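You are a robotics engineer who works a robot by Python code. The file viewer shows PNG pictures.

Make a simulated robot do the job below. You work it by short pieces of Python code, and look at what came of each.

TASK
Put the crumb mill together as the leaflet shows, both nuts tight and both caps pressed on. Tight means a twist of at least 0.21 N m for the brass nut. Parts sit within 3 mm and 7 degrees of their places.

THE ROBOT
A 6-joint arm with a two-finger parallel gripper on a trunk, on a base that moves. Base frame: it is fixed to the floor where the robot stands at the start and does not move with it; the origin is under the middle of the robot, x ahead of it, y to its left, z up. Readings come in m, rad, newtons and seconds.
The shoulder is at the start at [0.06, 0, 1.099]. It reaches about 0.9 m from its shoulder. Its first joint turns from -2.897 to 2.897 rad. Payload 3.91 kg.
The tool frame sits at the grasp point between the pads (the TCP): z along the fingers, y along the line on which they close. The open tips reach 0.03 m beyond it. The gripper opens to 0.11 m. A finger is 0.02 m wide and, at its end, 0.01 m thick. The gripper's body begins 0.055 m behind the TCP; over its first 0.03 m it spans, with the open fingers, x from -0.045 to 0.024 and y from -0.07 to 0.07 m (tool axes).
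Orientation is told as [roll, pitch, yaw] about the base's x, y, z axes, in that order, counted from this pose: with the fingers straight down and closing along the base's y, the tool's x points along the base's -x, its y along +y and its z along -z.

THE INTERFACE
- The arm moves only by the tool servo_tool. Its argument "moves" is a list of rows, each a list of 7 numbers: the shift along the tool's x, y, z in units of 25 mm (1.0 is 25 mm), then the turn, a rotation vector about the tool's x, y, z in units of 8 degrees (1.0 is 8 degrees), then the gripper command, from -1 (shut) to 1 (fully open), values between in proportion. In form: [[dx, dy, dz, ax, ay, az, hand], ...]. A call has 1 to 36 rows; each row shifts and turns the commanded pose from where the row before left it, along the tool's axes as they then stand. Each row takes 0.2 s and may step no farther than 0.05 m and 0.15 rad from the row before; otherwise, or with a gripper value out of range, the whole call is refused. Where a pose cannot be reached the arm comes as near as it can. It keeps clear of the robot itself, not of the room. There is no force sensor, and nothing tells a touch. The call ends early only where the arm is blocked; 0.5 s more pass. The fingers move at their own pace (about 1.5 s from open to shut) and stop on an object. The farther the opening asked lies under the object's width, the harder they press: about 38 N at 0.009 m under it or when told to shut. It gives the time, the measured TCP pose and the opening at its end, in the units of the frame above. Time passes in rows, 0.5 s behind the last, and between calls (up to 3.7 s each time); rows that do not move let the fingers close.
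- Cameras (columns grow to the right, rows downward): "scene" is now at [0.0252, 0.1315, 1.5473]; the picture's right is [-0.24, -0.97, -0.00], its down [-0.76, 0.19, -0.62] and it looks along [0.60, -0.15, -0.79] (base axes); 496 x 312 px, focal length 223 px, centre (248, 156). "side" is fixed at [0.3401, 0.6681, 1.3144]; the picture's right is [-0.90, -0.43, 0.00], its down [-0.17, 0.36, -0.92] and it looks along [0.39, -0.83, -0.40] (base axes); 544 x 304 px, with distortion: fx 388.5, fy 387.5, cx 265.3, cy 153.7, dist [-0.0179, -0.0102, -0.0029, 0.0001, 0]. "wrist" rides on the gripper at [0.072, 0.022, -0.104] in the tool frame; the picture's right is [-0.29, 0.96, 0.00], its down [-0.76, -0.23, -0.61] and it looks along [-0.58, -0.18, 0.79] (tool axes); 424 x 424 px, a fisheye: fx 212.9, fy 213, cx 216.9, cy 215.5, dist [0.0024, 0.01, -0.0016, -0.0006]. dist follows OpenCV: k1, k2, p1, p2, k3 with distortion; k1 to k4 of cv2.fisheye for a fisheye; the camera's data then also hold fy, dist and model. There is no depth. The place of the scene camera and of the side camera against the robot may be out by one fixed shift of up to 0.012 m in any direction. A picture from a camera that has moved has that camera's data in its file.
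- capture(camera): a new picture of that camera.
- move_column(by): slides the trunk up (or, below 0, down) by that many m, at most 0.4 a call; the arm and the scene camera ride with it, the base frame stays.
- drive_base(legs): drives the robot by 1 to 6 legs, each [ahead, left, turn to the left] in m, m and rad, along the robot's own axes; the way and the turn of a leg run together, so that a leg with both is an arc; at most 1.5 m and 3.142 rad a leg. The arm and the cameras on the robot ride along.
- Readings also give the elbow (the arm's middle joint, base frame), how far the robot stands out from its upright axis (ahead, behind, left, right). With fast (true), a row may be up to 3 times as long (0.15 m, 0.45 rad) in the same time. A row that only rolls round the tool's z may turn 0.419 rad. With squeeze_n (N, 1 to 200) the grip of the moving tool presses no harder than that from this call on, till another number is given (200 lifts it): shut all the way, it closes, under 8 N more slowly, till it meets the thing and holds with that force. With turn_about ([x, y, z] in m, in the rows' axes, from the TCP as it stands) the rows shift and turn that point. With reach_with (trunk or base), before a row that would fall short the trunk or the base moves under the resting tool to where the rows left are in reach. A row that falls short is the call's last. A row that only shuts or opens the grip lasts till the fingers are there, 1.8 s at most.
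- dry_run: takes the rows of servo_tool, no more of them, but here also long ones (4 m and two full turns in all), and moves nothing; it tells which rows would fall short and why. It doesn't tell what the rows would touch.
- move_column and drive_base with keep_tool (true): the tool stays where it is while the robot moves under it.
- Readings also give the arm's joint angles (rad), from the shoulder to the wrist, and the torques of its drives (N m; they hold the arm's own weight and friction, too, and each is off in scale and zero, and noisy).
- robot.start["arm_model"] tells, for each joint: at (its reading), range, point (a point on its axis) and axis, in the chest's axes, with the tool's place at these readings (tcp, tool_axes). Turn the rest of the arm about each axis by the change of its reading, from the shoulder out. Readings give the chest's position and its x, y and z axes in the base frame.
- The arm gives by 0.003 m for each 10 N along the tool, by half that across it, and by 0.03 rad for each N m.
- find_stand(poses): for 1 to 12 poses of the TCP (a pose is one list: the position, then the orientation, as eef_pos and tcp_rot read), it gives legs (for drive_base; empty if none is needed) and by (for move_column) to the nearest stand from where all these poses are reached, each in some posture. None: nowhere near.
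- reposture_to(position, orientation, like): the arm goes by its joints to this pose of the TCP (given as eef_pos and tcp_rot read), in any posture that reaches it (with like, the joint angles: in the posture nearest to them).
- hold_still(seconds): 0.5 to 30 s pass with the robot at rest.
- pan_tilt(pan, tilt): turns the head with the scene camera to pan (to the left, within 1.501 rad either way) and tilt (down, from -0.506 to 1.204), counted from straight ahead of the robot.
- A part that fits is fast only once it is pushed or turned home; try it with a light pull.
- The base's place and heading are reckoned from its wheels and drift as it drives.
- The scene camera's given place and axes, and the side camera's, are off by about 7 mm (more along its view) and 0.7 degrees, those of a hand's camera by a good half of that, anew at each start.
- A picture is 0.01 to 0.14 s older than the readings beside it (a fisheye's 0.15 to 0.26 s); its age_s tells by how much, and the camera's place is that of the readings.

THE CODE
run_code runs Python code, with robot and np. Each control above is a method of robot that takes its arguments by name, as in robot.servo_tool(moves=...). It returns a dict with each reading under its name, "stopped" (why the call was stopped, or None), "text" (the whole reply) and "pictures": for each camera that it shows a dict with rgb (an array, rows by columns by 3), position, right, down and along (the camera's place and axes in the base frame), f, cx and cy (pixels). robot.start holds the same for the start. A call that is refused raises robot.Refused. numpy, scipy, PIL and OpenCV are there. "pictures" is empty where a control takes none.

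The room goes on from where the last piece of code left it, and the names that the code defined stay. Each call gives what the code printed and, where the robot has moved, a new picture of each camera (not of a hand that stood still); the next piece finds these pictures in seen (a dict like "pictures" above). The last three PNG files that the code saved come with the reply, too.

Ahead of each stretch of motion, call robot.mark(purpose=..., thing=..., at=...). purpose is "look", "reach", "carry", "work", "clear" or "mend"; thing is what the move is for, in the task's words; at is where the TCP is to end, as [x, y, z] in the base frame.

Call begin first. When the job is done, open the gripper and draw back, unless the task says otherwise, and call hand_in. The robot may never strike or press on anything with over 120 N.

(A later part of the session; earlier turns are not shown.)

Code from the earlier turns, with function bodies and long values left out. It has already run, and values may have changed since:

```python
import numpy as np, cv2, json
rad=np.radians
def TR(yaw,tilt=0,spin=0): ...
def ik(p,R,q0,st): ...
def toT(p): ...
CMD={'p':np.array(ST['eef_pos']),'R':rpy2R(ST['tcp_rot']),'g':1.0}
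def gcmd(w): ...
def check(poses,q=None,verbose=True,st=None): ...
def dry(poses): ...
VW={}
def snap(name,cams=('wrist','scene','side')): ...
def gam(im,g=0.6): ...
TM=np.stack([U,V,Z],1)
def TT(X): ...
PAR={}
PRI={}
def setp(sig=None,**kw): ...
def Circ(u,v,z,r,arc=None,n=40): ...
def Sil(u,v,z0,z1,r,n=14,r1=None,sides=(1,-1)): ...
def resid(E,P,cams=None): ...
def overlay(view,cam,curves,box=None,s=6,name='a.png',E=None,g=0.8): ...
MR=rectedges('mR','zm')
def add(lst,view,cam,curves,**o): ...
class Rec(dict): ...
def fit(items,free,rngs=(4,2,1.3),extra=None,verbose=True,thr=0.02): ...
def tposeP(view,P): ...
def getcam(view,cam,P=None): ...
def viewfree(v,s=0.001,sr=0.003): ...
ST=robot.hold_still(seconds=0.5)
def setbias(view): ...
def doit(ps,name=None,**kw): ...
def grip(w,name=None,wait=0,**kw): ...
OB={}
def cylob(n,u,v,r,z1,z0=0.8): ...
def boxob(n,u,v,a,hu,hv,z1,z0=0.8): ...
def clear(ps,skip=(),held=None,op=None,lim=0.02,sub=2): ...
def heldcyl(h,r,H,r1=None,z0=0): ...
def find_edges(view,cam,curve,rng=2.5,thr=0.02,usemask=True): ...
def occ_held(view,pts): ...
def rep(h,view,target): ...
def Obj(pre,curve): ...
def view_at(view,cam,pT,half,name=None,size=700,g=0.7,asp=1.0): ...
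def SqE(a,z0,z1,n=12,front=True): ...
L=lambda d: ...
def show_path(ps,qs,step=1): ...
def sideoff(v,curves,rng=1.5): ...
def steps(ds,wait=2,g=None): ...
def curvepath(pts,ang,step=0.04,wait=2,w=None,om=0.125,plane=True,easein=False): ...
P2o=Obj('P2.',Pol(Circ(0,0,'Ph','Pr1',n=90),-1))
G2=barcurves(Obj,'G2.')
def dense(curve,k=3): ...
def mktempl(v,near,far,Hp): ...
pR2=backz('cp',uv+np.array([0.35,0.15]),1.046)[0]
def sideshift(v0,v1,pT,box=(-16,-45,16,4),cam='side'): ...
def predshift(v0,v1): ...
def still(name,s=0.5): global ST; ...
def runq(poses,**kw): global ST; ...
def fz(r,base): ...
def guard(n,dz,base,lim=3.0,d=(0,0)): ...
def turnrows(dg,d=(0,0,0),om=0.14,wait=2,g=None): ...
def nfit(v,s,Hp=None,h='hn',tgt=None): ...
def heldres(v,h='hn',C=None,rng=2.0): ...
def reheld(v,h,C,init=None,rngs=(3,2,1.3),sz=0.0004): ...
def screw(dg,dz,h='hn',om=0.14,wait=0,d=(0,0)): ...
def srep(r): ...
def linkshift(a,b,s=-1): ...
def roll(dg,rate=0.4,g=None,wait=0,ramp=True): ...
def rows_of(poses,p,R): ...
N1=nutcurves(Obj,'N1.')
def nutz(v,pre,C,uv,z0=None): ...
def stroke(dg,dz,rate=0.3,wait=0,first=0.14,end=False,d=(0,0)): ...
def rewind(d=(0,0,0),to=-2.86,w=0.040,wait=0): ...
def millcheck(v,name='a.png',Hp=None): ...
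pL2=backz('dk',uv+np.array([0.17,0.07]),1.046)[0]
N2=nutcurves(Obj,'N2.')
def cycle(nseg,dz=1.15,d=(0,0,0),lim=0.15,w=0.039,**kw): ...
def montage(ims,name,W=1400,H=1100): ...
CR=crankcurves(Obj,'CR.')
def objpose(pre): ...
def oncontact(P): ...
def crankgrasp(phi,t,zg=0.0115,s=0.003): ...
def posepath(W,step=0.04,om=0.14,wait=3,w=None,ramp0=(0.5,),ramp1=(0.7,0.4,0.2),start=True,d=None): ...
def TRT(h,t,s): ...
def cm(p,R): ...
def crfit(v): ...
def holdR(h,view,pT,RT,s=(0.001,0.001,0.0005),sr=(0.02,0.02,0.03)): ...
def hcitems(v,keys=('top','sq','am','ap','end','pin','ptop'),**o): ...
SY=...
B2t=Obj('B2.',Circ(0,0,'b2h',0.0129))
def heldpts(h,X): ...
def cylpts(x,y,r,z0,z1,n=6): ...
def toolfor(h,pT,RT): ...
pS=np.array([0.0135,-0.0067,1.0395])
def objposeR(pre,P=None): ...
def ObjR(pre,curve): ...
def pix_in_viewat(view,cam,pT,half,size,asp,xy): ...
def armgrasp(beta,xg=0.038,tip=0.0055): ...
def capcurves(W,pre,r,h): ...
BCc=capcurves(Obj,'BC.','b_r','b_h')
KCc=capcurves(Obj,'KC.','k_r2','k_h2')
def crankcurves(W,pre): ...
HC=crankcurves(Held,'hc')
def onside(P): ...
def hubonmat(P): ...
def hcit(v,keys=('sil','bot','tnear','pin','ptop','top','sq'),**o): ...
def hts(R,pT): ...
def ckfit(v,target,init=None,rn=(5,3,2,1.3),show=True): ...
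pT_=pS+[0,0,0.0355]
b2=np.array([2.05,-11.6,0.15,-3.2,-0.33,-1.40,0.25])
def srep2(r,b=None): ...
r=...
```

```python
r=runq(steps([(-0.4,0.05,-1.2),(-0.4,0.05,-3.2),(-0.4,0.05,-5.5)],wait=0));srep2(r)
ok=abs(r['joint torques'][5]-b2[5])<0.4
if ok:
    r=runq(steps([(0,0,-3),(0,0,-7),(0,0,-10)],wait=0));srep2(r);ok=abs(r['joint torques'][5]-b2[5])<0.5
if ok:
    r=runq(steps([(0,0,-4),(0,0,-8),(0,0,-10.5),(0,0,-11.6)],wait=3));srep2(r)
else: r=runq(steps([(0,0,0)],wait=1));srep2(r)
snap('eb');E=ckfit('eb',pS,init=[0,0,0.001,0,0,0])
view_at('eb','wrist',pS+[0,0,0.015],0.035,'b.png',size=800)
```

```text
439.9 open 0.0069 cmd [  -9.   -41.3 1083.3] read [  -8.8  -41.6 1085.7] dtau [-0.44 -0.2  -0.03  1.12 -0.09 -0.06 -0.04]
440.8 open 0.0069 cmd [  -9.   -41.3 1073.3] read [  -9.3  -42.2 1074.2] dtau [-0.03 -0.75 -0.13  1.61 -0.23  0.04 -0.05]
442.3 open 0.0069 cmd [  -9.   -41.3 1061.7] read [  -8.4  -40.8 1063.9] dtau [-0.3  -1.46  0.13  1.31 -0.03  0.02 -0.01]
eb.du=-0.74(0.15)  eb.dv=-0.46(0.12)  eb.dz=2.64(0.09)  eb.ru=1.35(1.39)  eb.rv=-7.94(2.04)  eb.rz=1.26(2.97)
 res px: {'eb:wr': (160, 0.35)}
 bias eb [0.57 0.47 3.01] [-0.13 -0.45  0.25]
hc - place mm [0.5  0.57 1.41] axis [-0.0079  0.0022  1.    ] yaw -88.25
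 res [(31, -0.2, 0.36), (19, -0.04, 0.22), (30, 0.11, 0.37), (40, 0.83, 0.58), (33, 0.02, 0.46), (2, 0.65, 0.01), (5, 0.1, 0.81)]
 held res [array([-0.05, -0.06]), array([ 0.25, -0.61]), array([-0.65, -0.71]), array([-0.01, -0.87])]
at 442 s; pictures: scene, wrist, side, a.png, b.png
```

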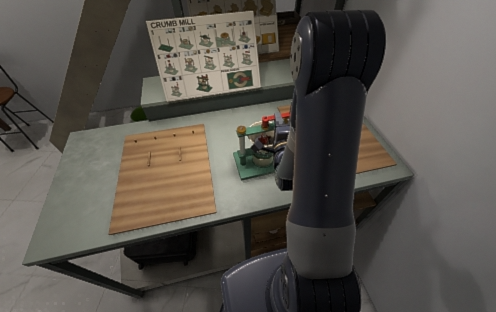

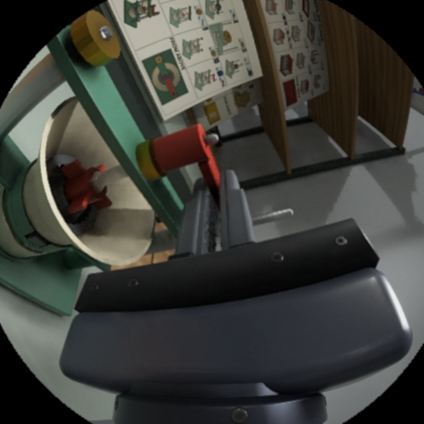

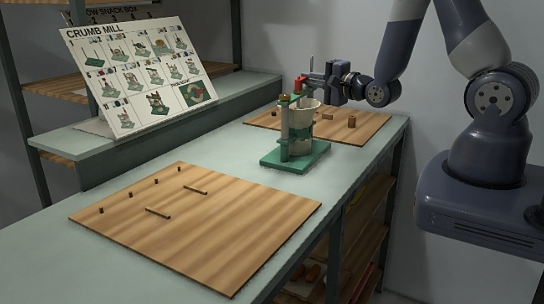

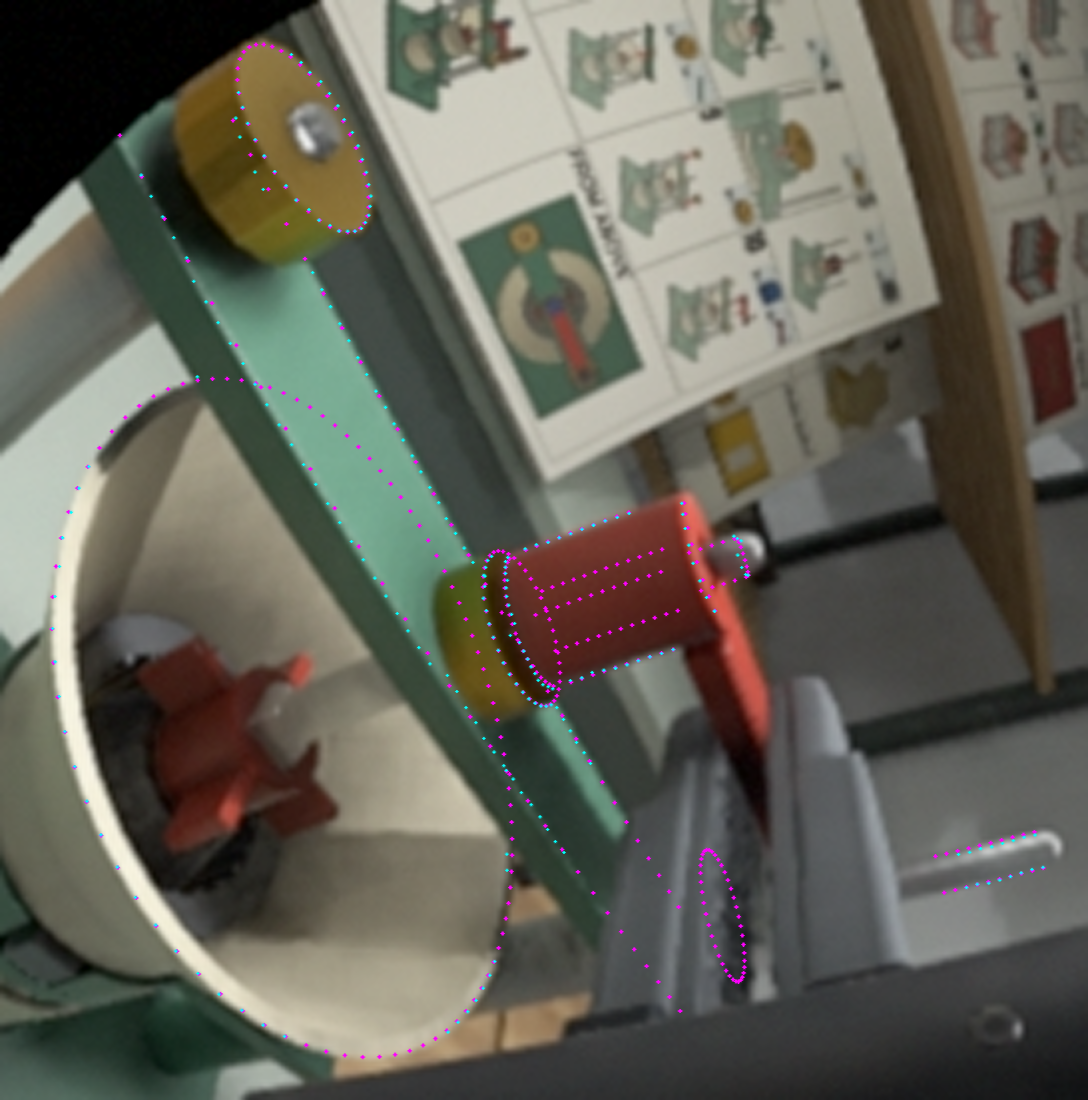

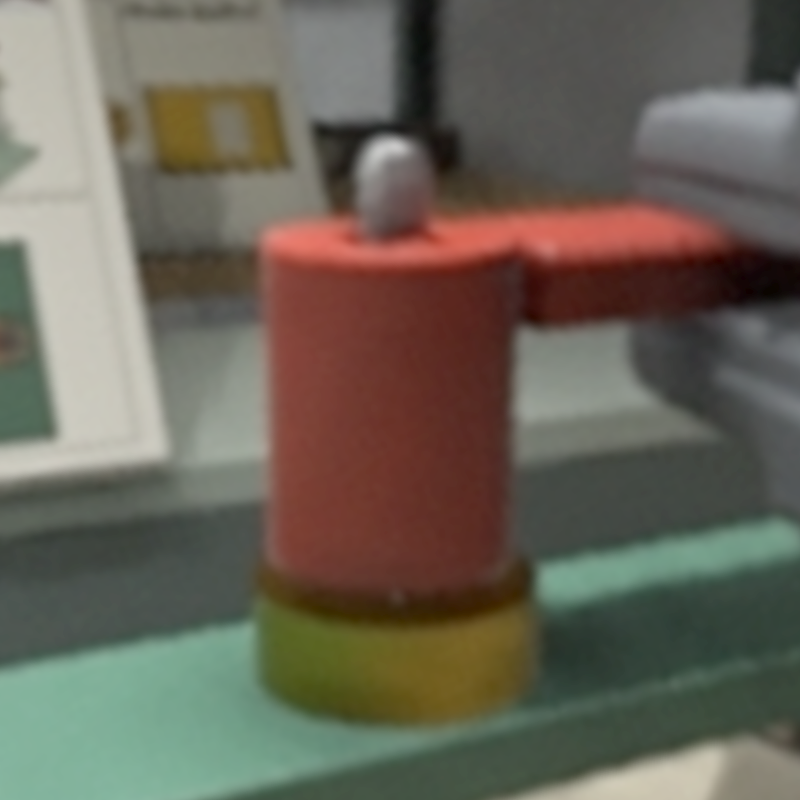

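```python
for k in range(4):
    r=runq(steps([(0,0,-1.0 if k else -1.4)],wait=1));srep2(r)
    if r['joint torques'][5]-b2[5]>0.25: break
still('ec');E=ckfit('ec',pS,init=[0,0,0.001,0,0,0],show=False)
view_at('ec','wrist',pS+[0,0,0.015],0.035,'b.png',size=800)
```

```text
443.0 open 0.0069 cmd [  -9.   -41.3 1060.3] read [  -9.3  -41.1 1063.1] dtau [-0.57 -0.58  0.05  1.73 -0.06  0.01 -0.06]
443.4 open 0.0069 cmd [  -9.   -41.3 1059.3] read [  -9.5  -42.3 1060.5] dtau [-0.31 -1.   -0.01  1.86 -0.3   0.09 -0.07]
443.9 open 0.0069 cmd [  -9.   -41.3 1058.3] read [  -9.2  -42.8 1060.3] dtau [ 0.26  0.87  0.03  2.28 -0.06  0.67 -0.1 ]
t 444.4 open 0.0069 stopped None q [0.195, 0.707, 0.0, 2.244, -0.024, -1.388, 1.58] tau [2.17, -10.97, 0.26, -0.87, -0.35, -0.61, 0.11]
 read T [-0.0092 -0.0428  1.0603]
ec.du=0.19(0.16)  ec.dv=-0.68(0.10)  ec.dz=1.40(0.10)  ec.ru=-0.33(1.25)  ec.rv=-7.30(2.06)  ec.rz=-0.27(3.00)
 res px: {'ec:wr': (134, 0.33)}
 bias ec [0.28 0.11 3.95] [ 0.01 -0.76  0.24]
hc - place mm [ 0.35  0.26 -0.85] axis [-0.0133 -0.0001  0.9999] yaw -88.26
 res [(31, -0.18, 0.29), (29, 0.12, 0.24), (36, 0.35, 0.68), (31, 0.04, 0.41), (4, 0.39, 0.46), (3, -1.8, 1.0)]
 held res [array([0.02, 0.09]), array([0.7 , 0.72]), array([-0.44, -0.49]), array([ 0.06, -0.88])]
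at 444 s; pictures: scene, wrist, side, b.png
```

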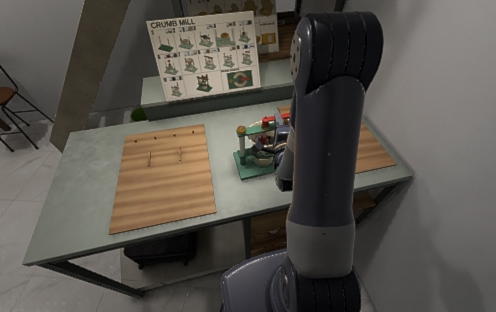

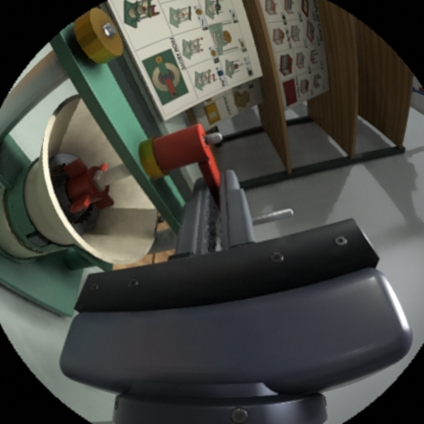

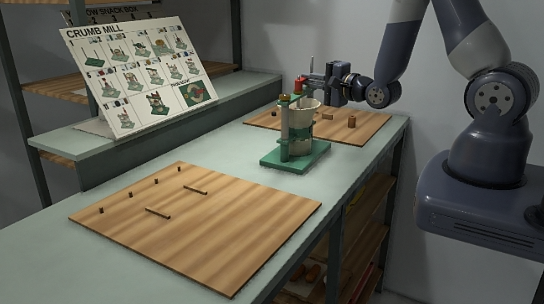

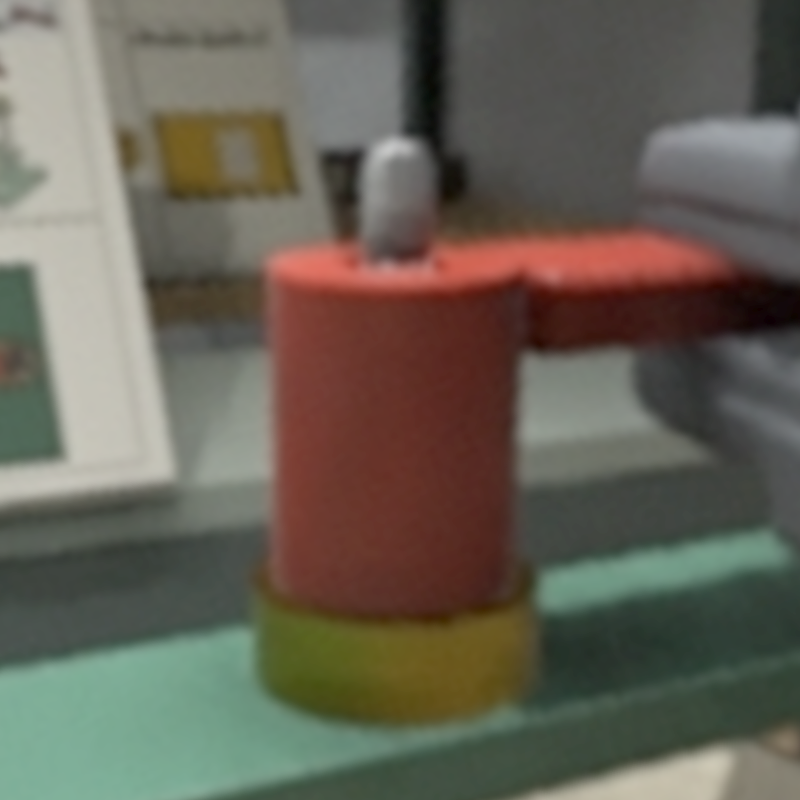

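```python
def capgrasp(pT,head,t,z0=0.0012,h=0.0025):
    "the tips' lower corner z0 above the cap's foot and h short of its axis; camera above the hand"
    R=TR(head,t,180);d=np.array([np.cos(rad(head)),np.sin(rad(head)),0]);corner=np.array(pT)-d*h+[0,0,z0]
    return corner-R@np.array([-0.010,0,0.030]),R
pB=np.array([PAR['BC.u'],PAR['BC.v'],PAR['zm']]);pK=np.array([PAR['KC.u'],PAR['KC.v'],PAR['zm']])
for hd,t in((-30,36),(-30,38),(-27,38),(-32,37)):
    p,R=capgrasp(pB,hd,t);q,e=ik(TT(p),TM@R,np.array([0.7,1.4,0,0.4,0.1,0.7,2.8]),ST);print(hd,t,p.round(3),'%.4f'%e,q.round(2),'%.3f'%np.linalg.norm(p-0.205*R[:,2]-[-0.4534,0.0428,1.099]))
for hd in(5,10,20):
    p,R=capgrasp([0.0135,-0.0067,1.0665],hd,38);q,e=ik(TT(p),TM@R,np.array([0.15,0.35,0,1.8,0.3,0.4,2.7]),ST);print('mill',hd,p.round(3),'%.4f'%e,q.round(2))
cylob('hub',0.0135,-0.0067,0.011,1.0667,1.0385);boxob('carm',0.0149,-0.0597,rad(-88.5),0.0425,0.0084,1.0667,1.0595);cylob('cpin',0.0157,-0.0917,0.004,1.1155,1.06);cylob('shaft',0.0135,-0.0067,0.004,1.077)
boxob('socket',0.255,-0.452,0,0.012,0.012,0.866)
pGb,RGb=capgrasp(pB,-30,38);hov=pGb-RGb[:,2]*0.035-np.array([0,-0.002,0.003])
c0=toT(CMD['p'])+[0,0,0.001];R0_=TM.T@CMD['R'];a0=hts(R0_,c0);a1=hts(RGb,hov);a1[2]=-180;print(a0,a1)
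pts=[c0,c0-R0_[:,2]*0.02,c0-R0_[:,2]*0.04+[0,-0.012,0.002],[-0.048,-0.12,1.07],[-0.005,-0.24,1.05],[0.075,-0.37,0.99],hov+[-0.014,0.016,0.028],hov]
ang=[a0,[a0[0],90,-90],[0,88,-93],[0,76,-112],[0,58,-140],[2,44,-165],[a1[0]-1,38.5,-178.5],a1]
ps=curvepath(pts,ang,step=0.04,wait=3,om=0.13,w=[0.017,0.017,0.017]+[0.031]*5,easein=True);qs=check(ps);show_path(ps,qs,1);clear(ps,lim=0.03);dry(ps)
```

```text
-30 36 [ 0.159 -0.47   0.88 ] 0.0000 [0.73 1.51 0.   0.3  0.18 0.72 2.84] 0.682
-30 38 [ 0.158 -0.47   0.879] 0.0000 [0.73 1.48 0.   0.37 0.21 0.65 2.81] 0.676
-27 38 [ 0.157 -0.471  0.879] 0.0000 [0.74 1.49 0.   0.35 0.27 0.67 2.72] 0.678
-32 37 [ 0.158 -0.47   0.88 ] 0.0000 [0.72 1.49 0.   0.35 0.16 0.67 2.89] 0.678
mill 5 [ 0.    -0.008  1.097] 0.0000 [0.18 0.26 0.   1.86 0.43 0.41 2.53]
mill 10 [ 0.001 -0.009  1.097] 0.0000 [0.22 0.27 0.   1.85 0.56 0.46 2.31]
mill 20 [ 0.001 -0.011  1.097] 0.0000 [0.28 0.29 0.   1.81 0.71 0.59 2.  ]
[np.float64(0.4958054906901637), np.float64(89.99812853851094), np.float64(-90.22571823683067)] [np.float64(10.117452532702906), np.float64(37.99999999999999), -180]
rows 23 worst ik err 0.0000 q end [0.73 1.34 0.   0.59 0.24 0.57 2.77] min [ 0.19  0.43  0.    0.59 -0.14 -1.44  1.57] max [0.73 1.34 0.   2.35 0.3  0.57 2.77] max dq 0.44
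0 [-0.0203 -0.0382  1.0593] head -10.0 tilt 90.0 bear -10.6 [ 0.19  0.71  0.    2.28 -0.02 -1.41  1.57] 17
1 [-0.043  -0.0414  1.0602] head -11.4 tilt 89.1 bear -11.6 [ 0.2   0.68  0.    2.34 -0.01 -1.44  1.6 ] 17
2 [-0.0484 -0.0597  1.0637] head -14.1 tilt 85.5 bear -14.2 [ 0.25  0.61  0.    2.35 -0.   -1.31  1.69] 31
3 [-0.0483 -0.0809  1.0668] head -16.9 tilt 82.1 bear -17.0 [ 0.29  0.54  0.    2.33 -0.   -1.17  1.79] 31
4 [-0.0481 -0.1027  1.0692] head -19.7 tilt 78.7 bear -19.8 [ 0.34  0.49  0.    2.31 -0.   -1.02  1.88] 31
5 [-0.0479 -0.1245  1.07  ] head -22.4 tilt 75.3 bear -22.4 [ 0.39  0.45  0.    2.27 -0.   -0.89  1.98] 31
6 [-0.0447 -0.1462  1.0687] head -24.8 tilt 71.9 bear -24.8 [ 0.43  0.43  0.    2.22 -0.   -0.76  2.07] 31
7 [-0.0379 -0.1684  1.0658] head -26.9 tilt 68.4 bear -27.0 [ 0.47  0.43  0.    2.16 -0.   -0.64  2.16] 31
8 [-0.0285 -0.1913  1.0615] head -28.8 tilt 64.8 bear -28.8 [ 0.5   0.45  0.    2.08 -0.   -0.52  2.26] 31
9 [-0.017  -0.215   1.0562] head -30.5 tilt 61.3 bear -30.6 [ 0.53  0.48  0.    1.99 -0.   -0.4   2.35] 31
10 [-0.0049 -0.2402  1.05  ] head -32.2 tilt 58.0 bear -32.3 [ 0.56  0.52  0.    1.89 -0.   -0.29  2.45] 31
11 [ 0.0088 -0.2673  1.0418] head -33.7 tilt 54.7 bear -33.9 [ 0.59  0.58  0.    1.78 -0.02 -0.17  2.56] 31
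12 [ 0.0262 -0.2968  1.0299] head -34.9 tilt 51.3 bear -35.3 [ 0.62  0.66  0.    1.65 -0.14 -0.06  2.77] 31
13 [ 0.046  -0.3271  1.0149] head -35.6 tilt 48.1 bear -36.5 [0.64 0.75 0.   1.5  0.3  0.06 2.42] 31
14 [ 0.0659 -0.3564  0.9982] head -35.9 tilt 45.2 bear -37.6 [0.66 0.85 0.   1.34 0.16 0.16 2.65] 31
15 [ 0.0852 -0.3853  0.9803] head -35.5 tilt 42.6 bear -38.5 [0.68 0.96 0.   1.17 0.16 0.27 2.73] 31
16 [ 0.104  -0.413   0.9601] head -33.3 tilt 40.3 bear -39.3 [0.71 1.07 0.   0.98 0.22 0.39 2.73] 31
17 [ 0.1223 -0.4379  0.936 ] head -31.0 tilt 38.6 bear -39.9 [0.72 1.2  0.   0.78 0.24 0.5  2.75] 31
18 [ 0.1338 -0.4516  0.9154] head -30.2 tilt 38.1 bear -40.1 [0.73 1.3  0.   0.65 0.24 0.55 2.77] 31
19 [ 0.139  -0.4572  0.904 ] head -30.0 tilt 38.0 bear -40.2 [0.73 1.34 0.   0.59 0.24 0.57 2.77] 31
20 [ 0.139  -0.4572  0.904 ] head -30.0 tilt 38.0 bear -40.2 [0.73 1.34 0.   0.59 0.24 0.57 2.77] 31
21 [ 0.139  -0.4572  0.904 ] head -30.0 tilt 38.0 bear -40.2 [0.73 1.34 0.   0.59 0.24 0.57 2.77] 31
22 [ 0.139  -0.4572  0.904 ] head -30.0 tilt 38.0 bear -40.2 [0.73 1.34 0.   0.59 0.24 0.57 2.77] 31
 clear mm: {'fing-carm': (4.5, 0), 'fing-topbar': (6.9, 0), 'fing-bush': (14.8, 0), 'fing-hub': (15.8, 0), 'fing-nutR': (17.4, 0), 'body-hopper': (18.8, 0), 'fing-shaft': (22.8, 0), 'fing-bcap': (23.4, 19), 'fing-cpin': (26.8, 3), 'fing-hopper': (28.1, 2), 'fing-postR': (28.6, 0)}
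would fall short: row 14 (row 14: joint 6 at its end (1 is at the shoulder); short by 0.018 m and 0.052 rad; another posture of the arm reaches the last pose; with reach_with the robot looks for a place from which the rows are in reach)
at 444 s; pictures: scene, wrist, side
```

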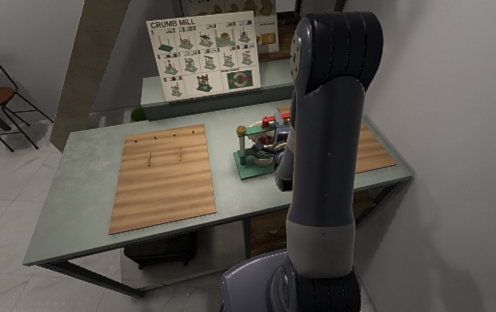

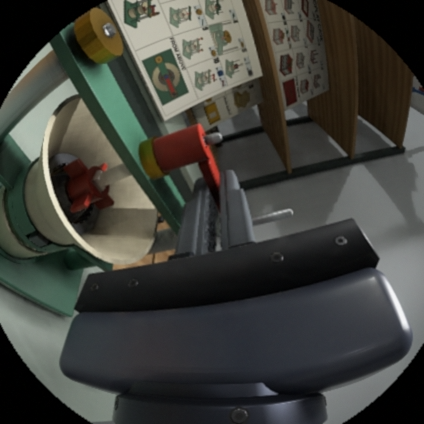

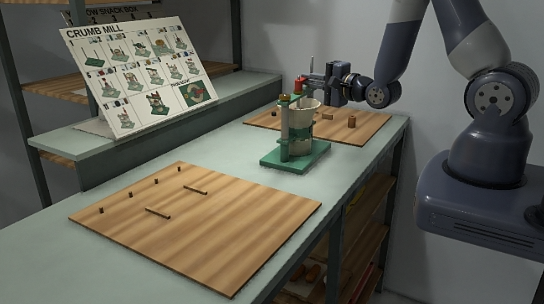

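```python
ang=[a0,[a0[0],90,-90],[0,87,-92],[0,70,-106],[0,47,-132],[0,39,-163],[a1[0]-1.5,38,-178],a1]
ps=curvepath(pts,ang,step=0.04,wait=3,om=0.135,w=[0.017,0.017,0.017]+[0.031]*5,easein=True);qs=check(ps);show_path(ps,qs,1);clear(ps,lim=0.03);dry(ps)
```

```text
rows 23 worst ik err 0.0000 q end [0.73 1.34 0.   0.59 0.24 0.57 2.77] min [ 0.19  0.36  0.    0.59 -0.02 -1.43  1.57] max [0.73 1.34 0.   2.35 0.24 0.57 2.87] max dq 0.21
0 [-0.0205 -0.0382  1.0593] head -10.0 tilt 90.0 bear -10.6 [ 0.19  0.71  0.    2.28 -0.02 -1.42  1.57] 17
1 [-0.0435 -0.0416  1.0602] head -11.4 tilt 88.6 bear -11.6 [ 0.2   0.67  0.    2.35 -0.01 -1.43  1.59] 17
2 [-0.0484 -0.0614  1.0639] head -14.4 tilt 82.9 bear -14.4 [ 0.25  0.56  0.    2.35 -0.   -1.22  1.66] 31
3 [-0.0483 -0.0843  1.0673] head -17.4 tilt 77.7 bear -17.4 [ 0.3   0.47  0.    2.32 -0.   -1.01  1.73] 31
4 [-0.0481 -0.1075  1.0696] head -20.3 tilt 72.6 bear -20.4 [ 0.35  0.41  0.    2.28 -0.   -0.81  1.81] 31
5 [-0.0474 -0.1302  1.0698] head -23.0 tilt 67.8 bear -23.1 [ 0.4   0.37  0.    2.23 -0.   -0.64  1.89] 31
6 [-0.0432 -0.1521  1.068 ] head -25.4 tilt 63.0 bear -25.4 [ 0.44  0.36  0.    2.16 -0.   -0.47  1.97] 31
7 [-0.0358 -0.1741  1.0648] head -27.4 tilt 58.1 bear -27.4 [ 0.48  0.37  0.    2.07 -0.   -0.32  2.05] 31
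8 [-0.026  -0.1966  1.0604] head -29.2 tilt 53.5 bear -29.3 [ 0.51  0.4   0.    1.98 -0.01 -0.17  2.14] 31
9 [-0.0144 -0.2204  1.0549] head -30.9 tilt 49.4 bear -30.9 [ 0.54  0.45  0.    1.87 -0.02 -0.04  2.25] 31
10 [-0.0021 -0.2461  1.0484] head -32.6 tilt 46.4 bear -32.6 [0.57 0.51 0.   1.77 0.02 0.05 2.31] 31
11 [ 0.0117 -0.2725  1.0399] head -34.1 tilt 44.2 bear -34.1 [0.59 0.58 0.   1.66 0.01 0.13 2.43] 31
12 [ 0.0276 -0.299   1.0289] head -35.3 tilt 42.3 bear -35.4 [0.62 0.66 0.   1.54 0.   0.2  2.54] 31
13 [ 0.0454 -0.3262  1.0153] head -36.4 tilt 40.6 bear -36.5 [0.63 0.75 0.   1.42 0.   0.26 2.66] 31
14 [ 0.0647 -0.3547  0.9993] head -37.4 tilt 39.4 bear -37.5 [0.65 0.85 0.   1.28 0.   0.32 2.78] 31
15 [ 0.0843 -0.384   0.9811] head -37.8 tilt 38.7 bear -38.4 [0.67 0.96 0.   1.12 0.02 0.38 2.87] 31
16 [ 0.1035 -0.4122  0.9607] head -35.0 tilt 38.2 bear -39.3 [0.7  1.08 0.   0.96 0.13 0.44 2.82] 31
17 [ 0.122  -0.4375  0.9364] head -31.6 tilt 38.0 bear -39.9 [0.72 1.2  0.   0.78 0.22 0.52 2.77] 31
18 [ 0.1337 -0.4515  0.9155] head -30.4 tilt 38.0 bear -40.1 [0.73 1.3  0.   0.65 0.24 0.56 2.77] 31
19 [ 0.139  -0.4572  0.904 ] head -30.0 tilt 38.0 bear -40.2 [0.73 1.34 0.   0.59 0.24 0.57 2.77] 31
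20 [ 0.139  -0.4572  0.904 ] head -30.0 tilt 38.0 bear -40.2 [0.73 1.34 0.   0.59 0.24 0.57 2.77] 31
21 [ 0.139  -0.4572  0.904 ] head -30.0 tilt 38.0 bear -40.2 [0.73 1.34 0.   0.59 0.24 0.57 2.77] 31
22 [ 0.139  -0.4572  0.904 ] head -30.0 tilt 38.0 bear -40.2 [0.73 1.34 0.   0.59 0.24 0.57 2.77] 31
 clear mm: {'fing-carm': (4.5, 0), 'fing-topbar': (6.9, 0), 'fing-bush': (14.8, 0), 'fing-hub': (15.8, 0), 'fing-nutR': (17.4, 0), 'body-hopper': (18.9, 0), 'fing-shaft': (22.8, 0), 'fing-bcap': (23.4, 19), 'fing-cpin': (24.6, 3), 'fing-hopper': (28.0, 2), 'fing-postR': (28.6, 0)}
every row is in reach
at 444 s; pictures: scene, wrist, side
```

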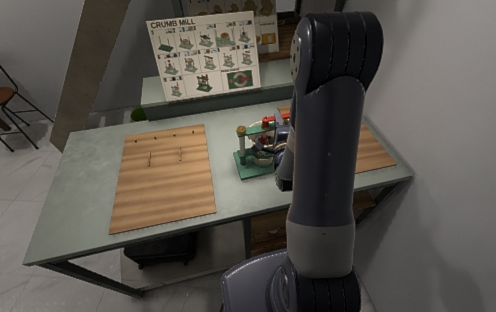

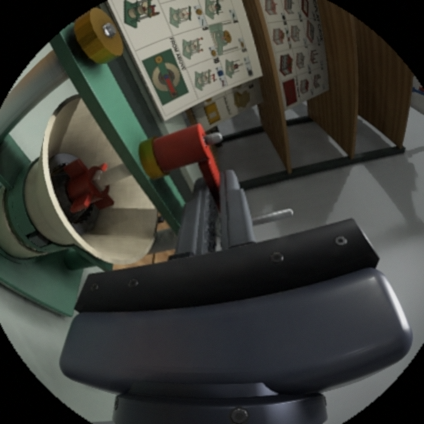

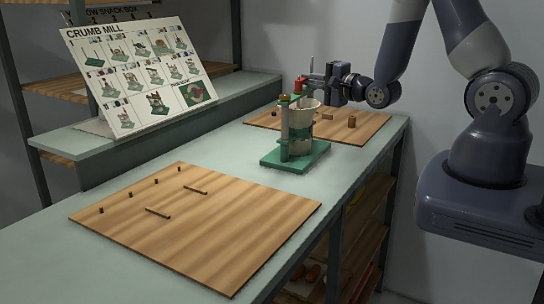

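```python
robot.mark(purpose='clear',thing='crank',at=[float(x) for x in ps[1][0]])
r=runq(steps([(0,0,0.6)],wait=3,g=gcmd(0.018)));srep2(r);snap('ed')
E=ckfit('ed',pS,init=[0,0,0.001,0,0,0],show=False)
view_at('ed','wrist',pS+[0,-0.02,0.02],0.045,'b.png',size=800,asp=1.5)
robot.mark(purpose='reach',thing='blue cap',at=[float(x) for x in TT(pGb)])
ps=curvepath(pts,ang,step=0.04,wait=3,om=0.135,w=[0.018,0.018,0.018]+[0.031]*5,easein=True)
doit(ps,'ee')
def capview(v,extra=()):
    VW[v].pop('occ_wrist',None);itv=[];add(itv,v,'wrist',[MR['left'],MR['right'],MR['far']]+list(extra),thr=0.012)
    E=fit(itv,viewfree(v,0.002,0.003),rngs=(5,3,2,1.3));setbias(v);return E
E=capview('ee',L(BCc)+L(KCc))
overlay('ee','wrist',L(BCc),name='a.png',E=E)
view_at('ee','side',pS+[0,-0.03,0.035],0.06,'c.png',size=600,asp=1.6)
```

```text
445.6 open 0.0178 cmd [  -9.   -41.3 1058.9] read [  -9.1  -41.2 1060.2] dtau [-0.04 -0.92  0.13  1.48  0.01  0.12  0.01]
ed.du=0.52(0.14)  ed.dv=0.73(0.09)  ed.dz=1.82(0.07)  ed.ru=0.35(0.99)  ed.rv=-2.33(2.00)  ed.rz=0.62(2.69)
 res px: {'ed:wr': (149, 0.45)}
 bias ed [0.69 0.34 3.62] [0.15 0.03 0.33]
hc - place mm [ 0.38  0.58 -0.8 ] axis [ 0.0005 -0.0027  1.    ] yaw -88.17
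 res [(12, -0.29, 0.61), (31, 0.01, 0.52), (30, 0.16, 0.39), (36, 0.73, 0.56), (30, 0.05, 0.34), (4, -0.09, 0.12), (6, 0.21, 0.63)]
 held res [array([-0.16, -1.06]), array([ 1.05, -0.06]), array([ 0.35, -0.26]), array([ 0.14, -0.05])]
t 450.9 open 0.031 stopped None q [0.73, 1.326, 0.0, 0.607, 0.239, 0.567, 2.77] tau [1.85, -25.46, 0.19, -7.0, -0.25, -0.79, 0.25]
 err(T) mm [-0.5 -0.1  3. ] rot deg [-0.11  0.16  0.12] T [ 0.1385 -0.4573  0.907 ]
ee.du=-1.25(0.13)  ee.dv=0.44(0.11)  ee.dz=-3.71(0.41)  ee.ru=6.81(1.28)  ee.rv=-3.28(2.24)  ee.rz=-12.20(0.70)
 res px: {'ee:wr': (136, 0.38)}
 bias ee [-0.14  1.54  0.2 ] [ 0.23 -0.1  -0.66]
at 451 s; pictures: scene, wrist, side, b.png, a.png, c.png
```

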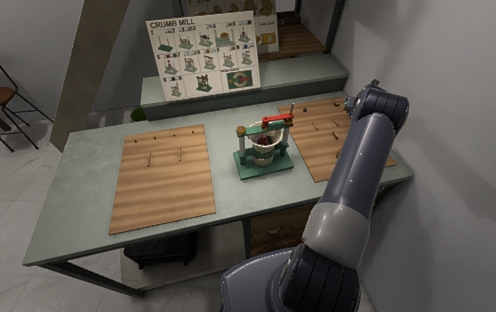

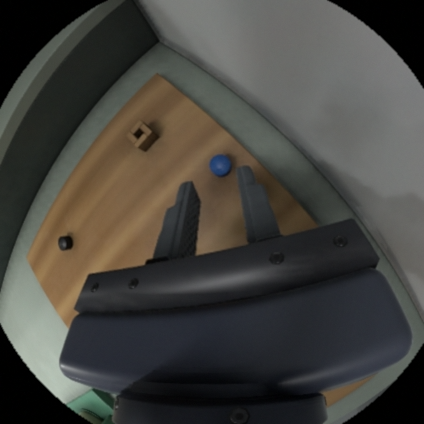

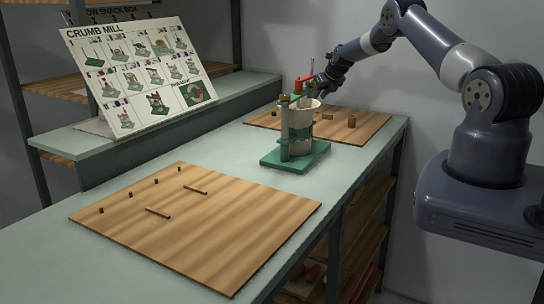

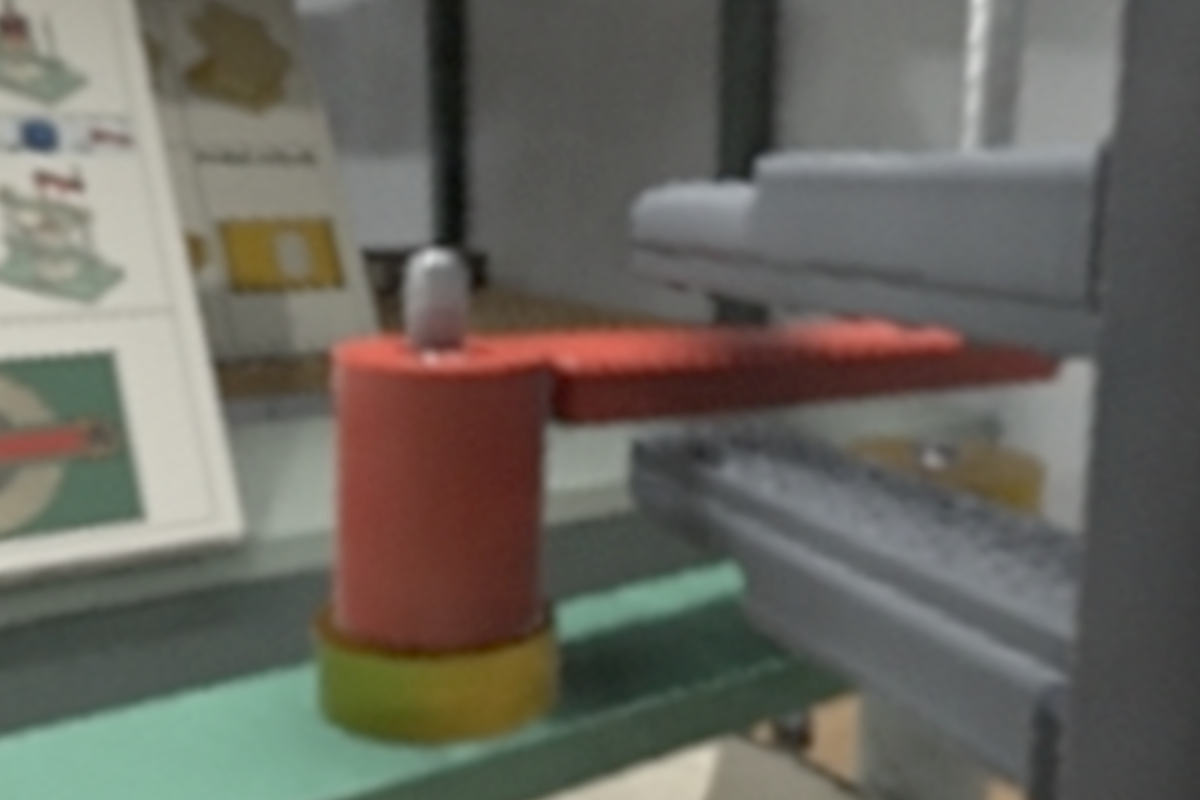

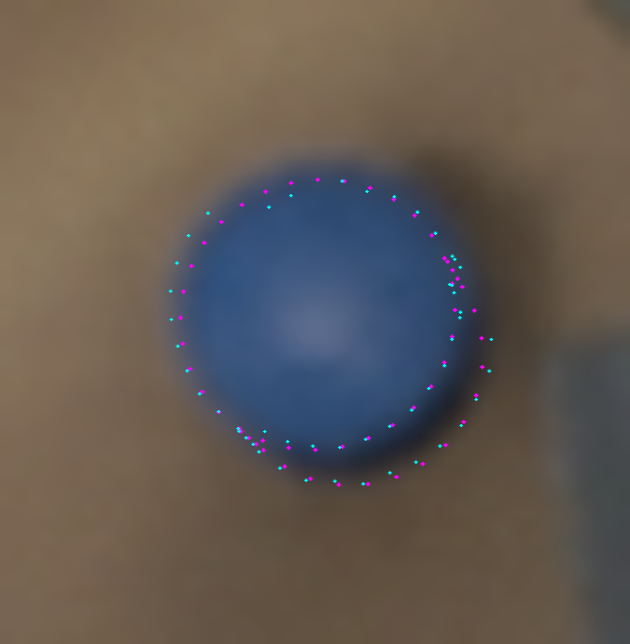

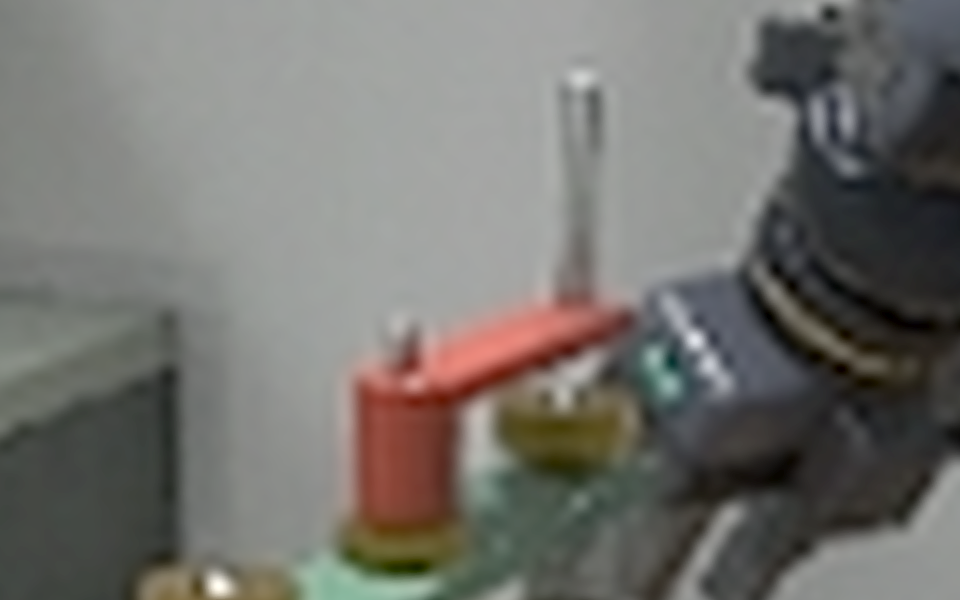

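```python
def capcurves(W,pre,r,h,r0): return dict(top=W(pre,Circ(0,0,h,r,'far',n=28)),tn=W(pre,Circ(0,0,h,r,'near',n=20)),bot=W(pre,Circ(0,0,0,r0,'near',n=20)))
setp(0.001,b_r=0.0088,b_h=0.0125,b_r0=0.0086,k_r2=0.0088,k_h2=0.0125,k_r0=0.0086)
BCc=capcurves(Obj,'BC.','b_r','b_h','b_r0');KCc=capcurves(Obj,'KC.','k_r2','k_h2','k_r0')
for k in('du','dv','dz','ru','rv','rz'): PAR['ee.'+k]=0.
vsb=['al','am','bz','bt','dq','dr','du','dv','dx','ee','dt']
fr=[]
for v in vsb:
    VW[v].pop('occ_wrist',None)
    if v in('dx','ee'): fr+=viewfree(v,0.0013,0.003)
    else:
        for k in('du','dv','dz','ru','rv','rz'): kk=v+'.'+k;PRI[kk]=(0.,0.0015 if k[0]=='d' else 0.003);fr.append(kk)
it=[]
for v in vsb:
    add(it,v,'wrist',L(BCc),thr=0.012);add(it,v,'wrist',[MR['left'],MR['right'],MR['far']],thr=0.02)
    if v in('dq','dr','ee','dt'): add(it,v,'wrist',L(KCc),thr=0.012)
for v in('al','bt','bz','dq','dr'): add(it,v,'wrist',[CR[k] for k in('top','sq','am','pin')],thr=0.012)
R_=Rec(PAR);R_.used=set();[MR[k](R_,getcam('ee','wrist')) for k in('left','right','far')];mk_=sorted(k for k in R_.used if k!='zm');print({k:round(PAR[k],4) for k in mk_})
for k in mk_: PRI[k]=(PAR[k],0.001)
E=fit(it,['BC.u','BC.v','b_r','b_h','b_r0','KC.u','KC.v','k_r2','k_h2','k_r0','CR.u','CR.v']+mk_+fr,rngs=(4,3,2,1.3),verbose=['BC.u','BC.v','b_r','b_h','b_r0','KC.u','KC.v','k_r2','k_h2','k_r0','CR.u','CR.v']+mk_+['ee.'+k for k in('du','dv','dz','ru','rv','rz')])
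for v in('dq','dr','du','dv','ee'): setbias(v)
montage([overlay(v,'wrist',L(BCc),name=None,E=E) for v in('am','du','dr','ee')],'a.png')
```

```text
{'mRa': np.float64(-0.0132), 'mRhu': np.float64(0.2152), 'mRhv': np.float64(0.1702), 'mRu': np.float64(0.0881), 'mRv': np.float64(-0.3356)}
BC.u=171.12(0.45)  BC.v=-478.76(0.47)  b_r=8.77(0.03)  b_h=12.20(0.08)  b_r0=9.22(0.07)  KC.u=249.85(0.50)  KC.v=-284.13(0.45)  k_r2=8.47(0.07)  k_h2=12.67(0.19)  k_r0=8.98(0.14)  CR.u=157.23(0.45)  CR.v=-410.70(0.44)  mRa=-12.08(0.66)  mRhu=216.89(0.75)  mRhv=168.99(0.24)  mRu=89.81(0.75)  mRv=-335.39(0.43)  ee.du=-1.01(0.45)  ee.dv=-1.13(0.48)  ee.dz=-0.92(0.44)  ee.ru=-0.67(1.38)  ee.rv=-0.93(2.08)  ee.rz=-2.48(0.97)
 res px: {'al:wr': (156, 0.22), 'am:wr': (51, 0.62), 'bz:wr': (113, 0.22), 'bt:wr': (112, 0.2), 'dq:wr': (218, 0.26), 'dr:wr': (216, 0.3), 'du:wr': (68, 0.2), 'dv:wr': (59, 0.15), 'dx:wr': (69, 0.22), 'ee:wr': (115, 0.28), 'dt:wr': (155, 0.22)}
 bias dq [-0.14 -2.13  2.51] [-0.12 -0.   -0.06]
 bias dr [ 0.21 -0.48  3.78] [-0.28  0.06 -0.31]
 bias du [-1.53 -2.04  2.05] [-0.22  0.15 -0.03]
 bias dv [-0.   -1.17  2.56] [0.07 0.2  0.06]
 bias ee [ 0.1  -0.03  2.99] [-0.2   0.03 -0.1 ]
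at 451 s; pictures: a.png
```

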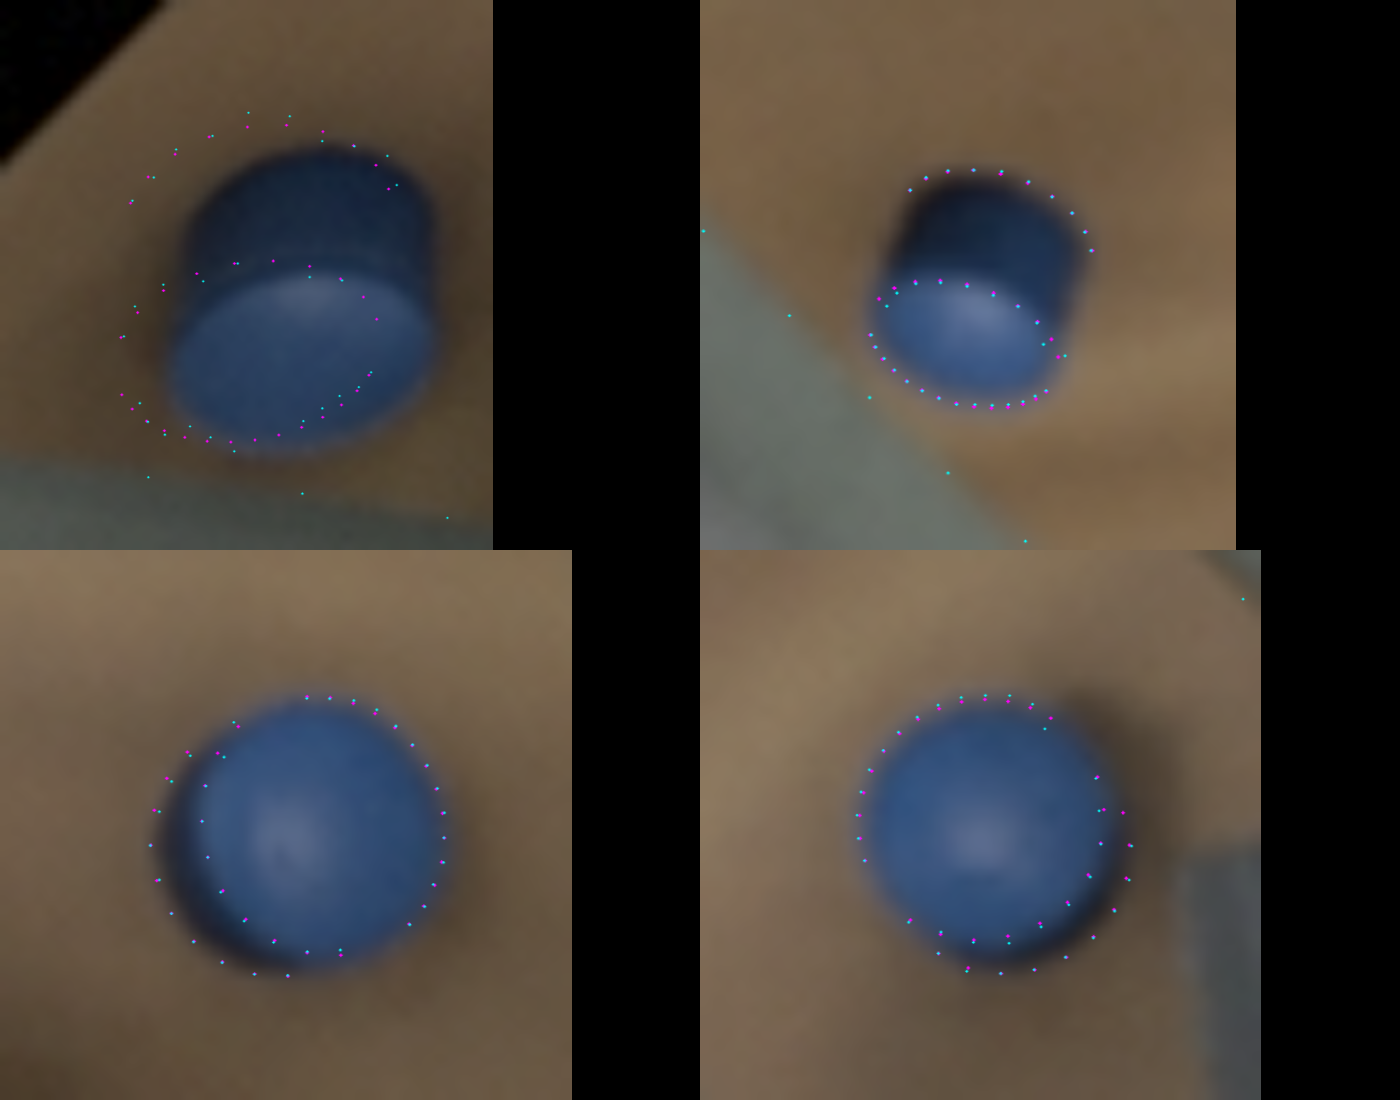

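```python
pB=np.array([PAR['BC.u'],PAR['BC.v'],PAR['zm']]);pGb,RGb=capgrasp(pB,-30,38.5,z0=0.0010,h=0.002)
ps=posepath([cm(pGb-RGb[:,2]*0.016+[0,0,0.001],RGb),cm(pGb,RGb)],w=0.029,step=0.011,ramp1=(0.6,0.3,0.12));qs=check(ps);OB.pop('bcap',None);clear(ps,op=0.029,lim=0.02)
doit(ps,'ef')
E=capview('ef',L(BCc)+L(KCc))
def capin(v,pc):
    p,R=tposeP(v,PAR);cn=p+R@[-0.01,0,0.03];d=R[:,2]*[1,1,0];d/=np.linalg.norm(d);print('corner z %.2f, axis ahead %.2f, lateral %.2f'%((cn[2]-PAR['zm'])*1000,(pc-cn)@d*1000,(pc-p)@R[:,1]*1000))
capin('ef',pB);overlay('ef','wrist',L(BCc),name='a.png',E=E)
```

```text
rows 9 worst ik err 0.0000 q end [0.73 1.48 0.   0.37 0.22 0.64 2.8 ] min [0.73 1.35 0.   0.37 0.22 0.57 2.77] max [0.73 1.48 0.   0.57 0.24 0.64 2.8 ] max dq 0.07
 clear mm: {'fing-table': (2.2, 5)}
t 452.8 open 0.0294 stopped None q [0.728, 1.482, 0.0, 0.368, 0.218, 0.642, 2.801] tau [1.97, -26.66, 0.1, -7.58, -0.19, -0.78, 0.17]
 err(T) mm [ 0.3 -0.8  2.5] rot deg [-0.1   0.19 -0.01] T [ 0.1602 -0.4731  0.8786]
ef.du=-0.68(0.07)  ef.dv=-1.31(0.07)  ef.dz=2.00(0.30)  ef.ru=-0.73(1.09)  ef.rv=0.99(1.97)  ef.rz=-3.37(0.66)
 res px: {'ef:wr': (107, 0.23)}
 bias ef [ 0.06 -0.58  3.51] [-0.19  0.15 -0.12]
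corner z 1.50, axis ahead 1.81, lateral -0.53
at 453 s; pictures: scene, wrist, side, a.png
```

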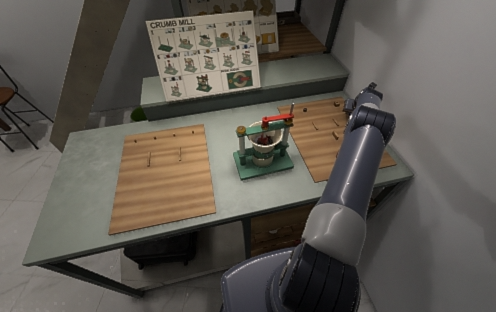

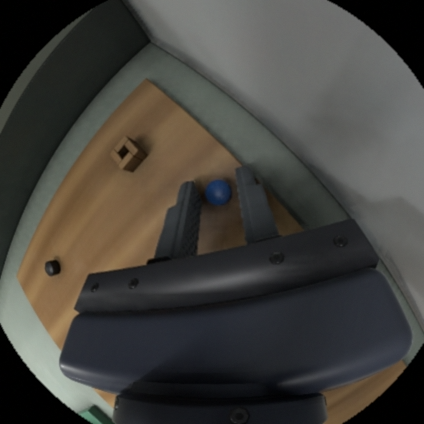

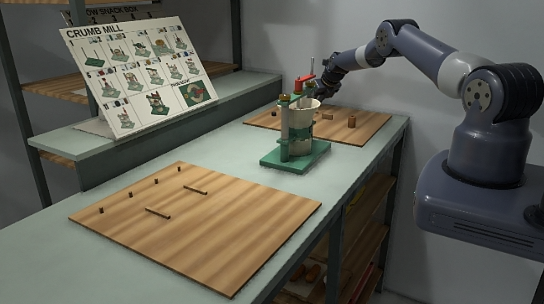

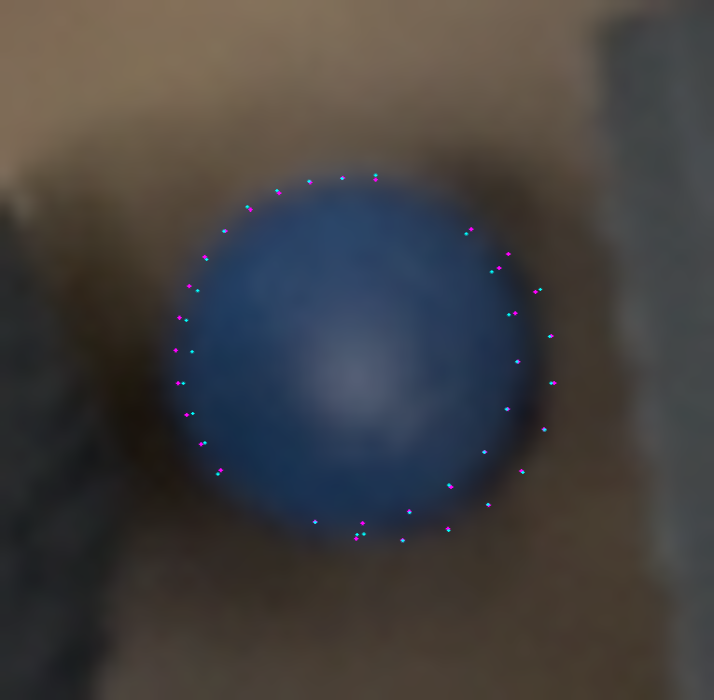

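```python
grip(0,'eg',wait=2)
robot.mark(purpose='carry',thing='blue cap',at=[float(x) for x in TT(capgrasp([0.0135,-0.0067,1.0667],6,38.5)[0])])
doit(steps([(-1.5,1,6),(-6,5,18),(-11,9,28)],wait=3),'eh')
ims=[cv2.resize(gam(VW[v]['wrist']['rgb'][160:225,180:255],0.6),None,fx=9,fy=9,interpolation=cv2.INTER_CUBIC) for v in('ef','eg','eh')]
montage(ims,'a.png')
```

```text
t 454.0 open 0.0166 stopped None q [0.728, 1.484, 0.0, 0.365, 0.216, 0.644, 2.801] tau [2.39, -25.53, 0.12, -7.28, -0.29, -0.69, 0.21]
 err(T) mm [ 0.5 -0.7  2.5] rot deg [-0.1   0.19 -0.01] T [ 0.1603 -0.473   0.8786]
t 455.3 open 0.0166 stopped None q [0.73, 1.368, 0.0, 0.52, 0.23, 0.606, 2.786] tau [1.86, -25.32, 0.3, -8.02, -0.25, -0.85, 0.23]
 err(T) mm [-0.8  0.8  0.8] rot deg [-0.1   0.19  0.05] T [ 0.1481 -0.4625  0.9049]
at 455 s; pictures: scene, wrist, side, a.png
```

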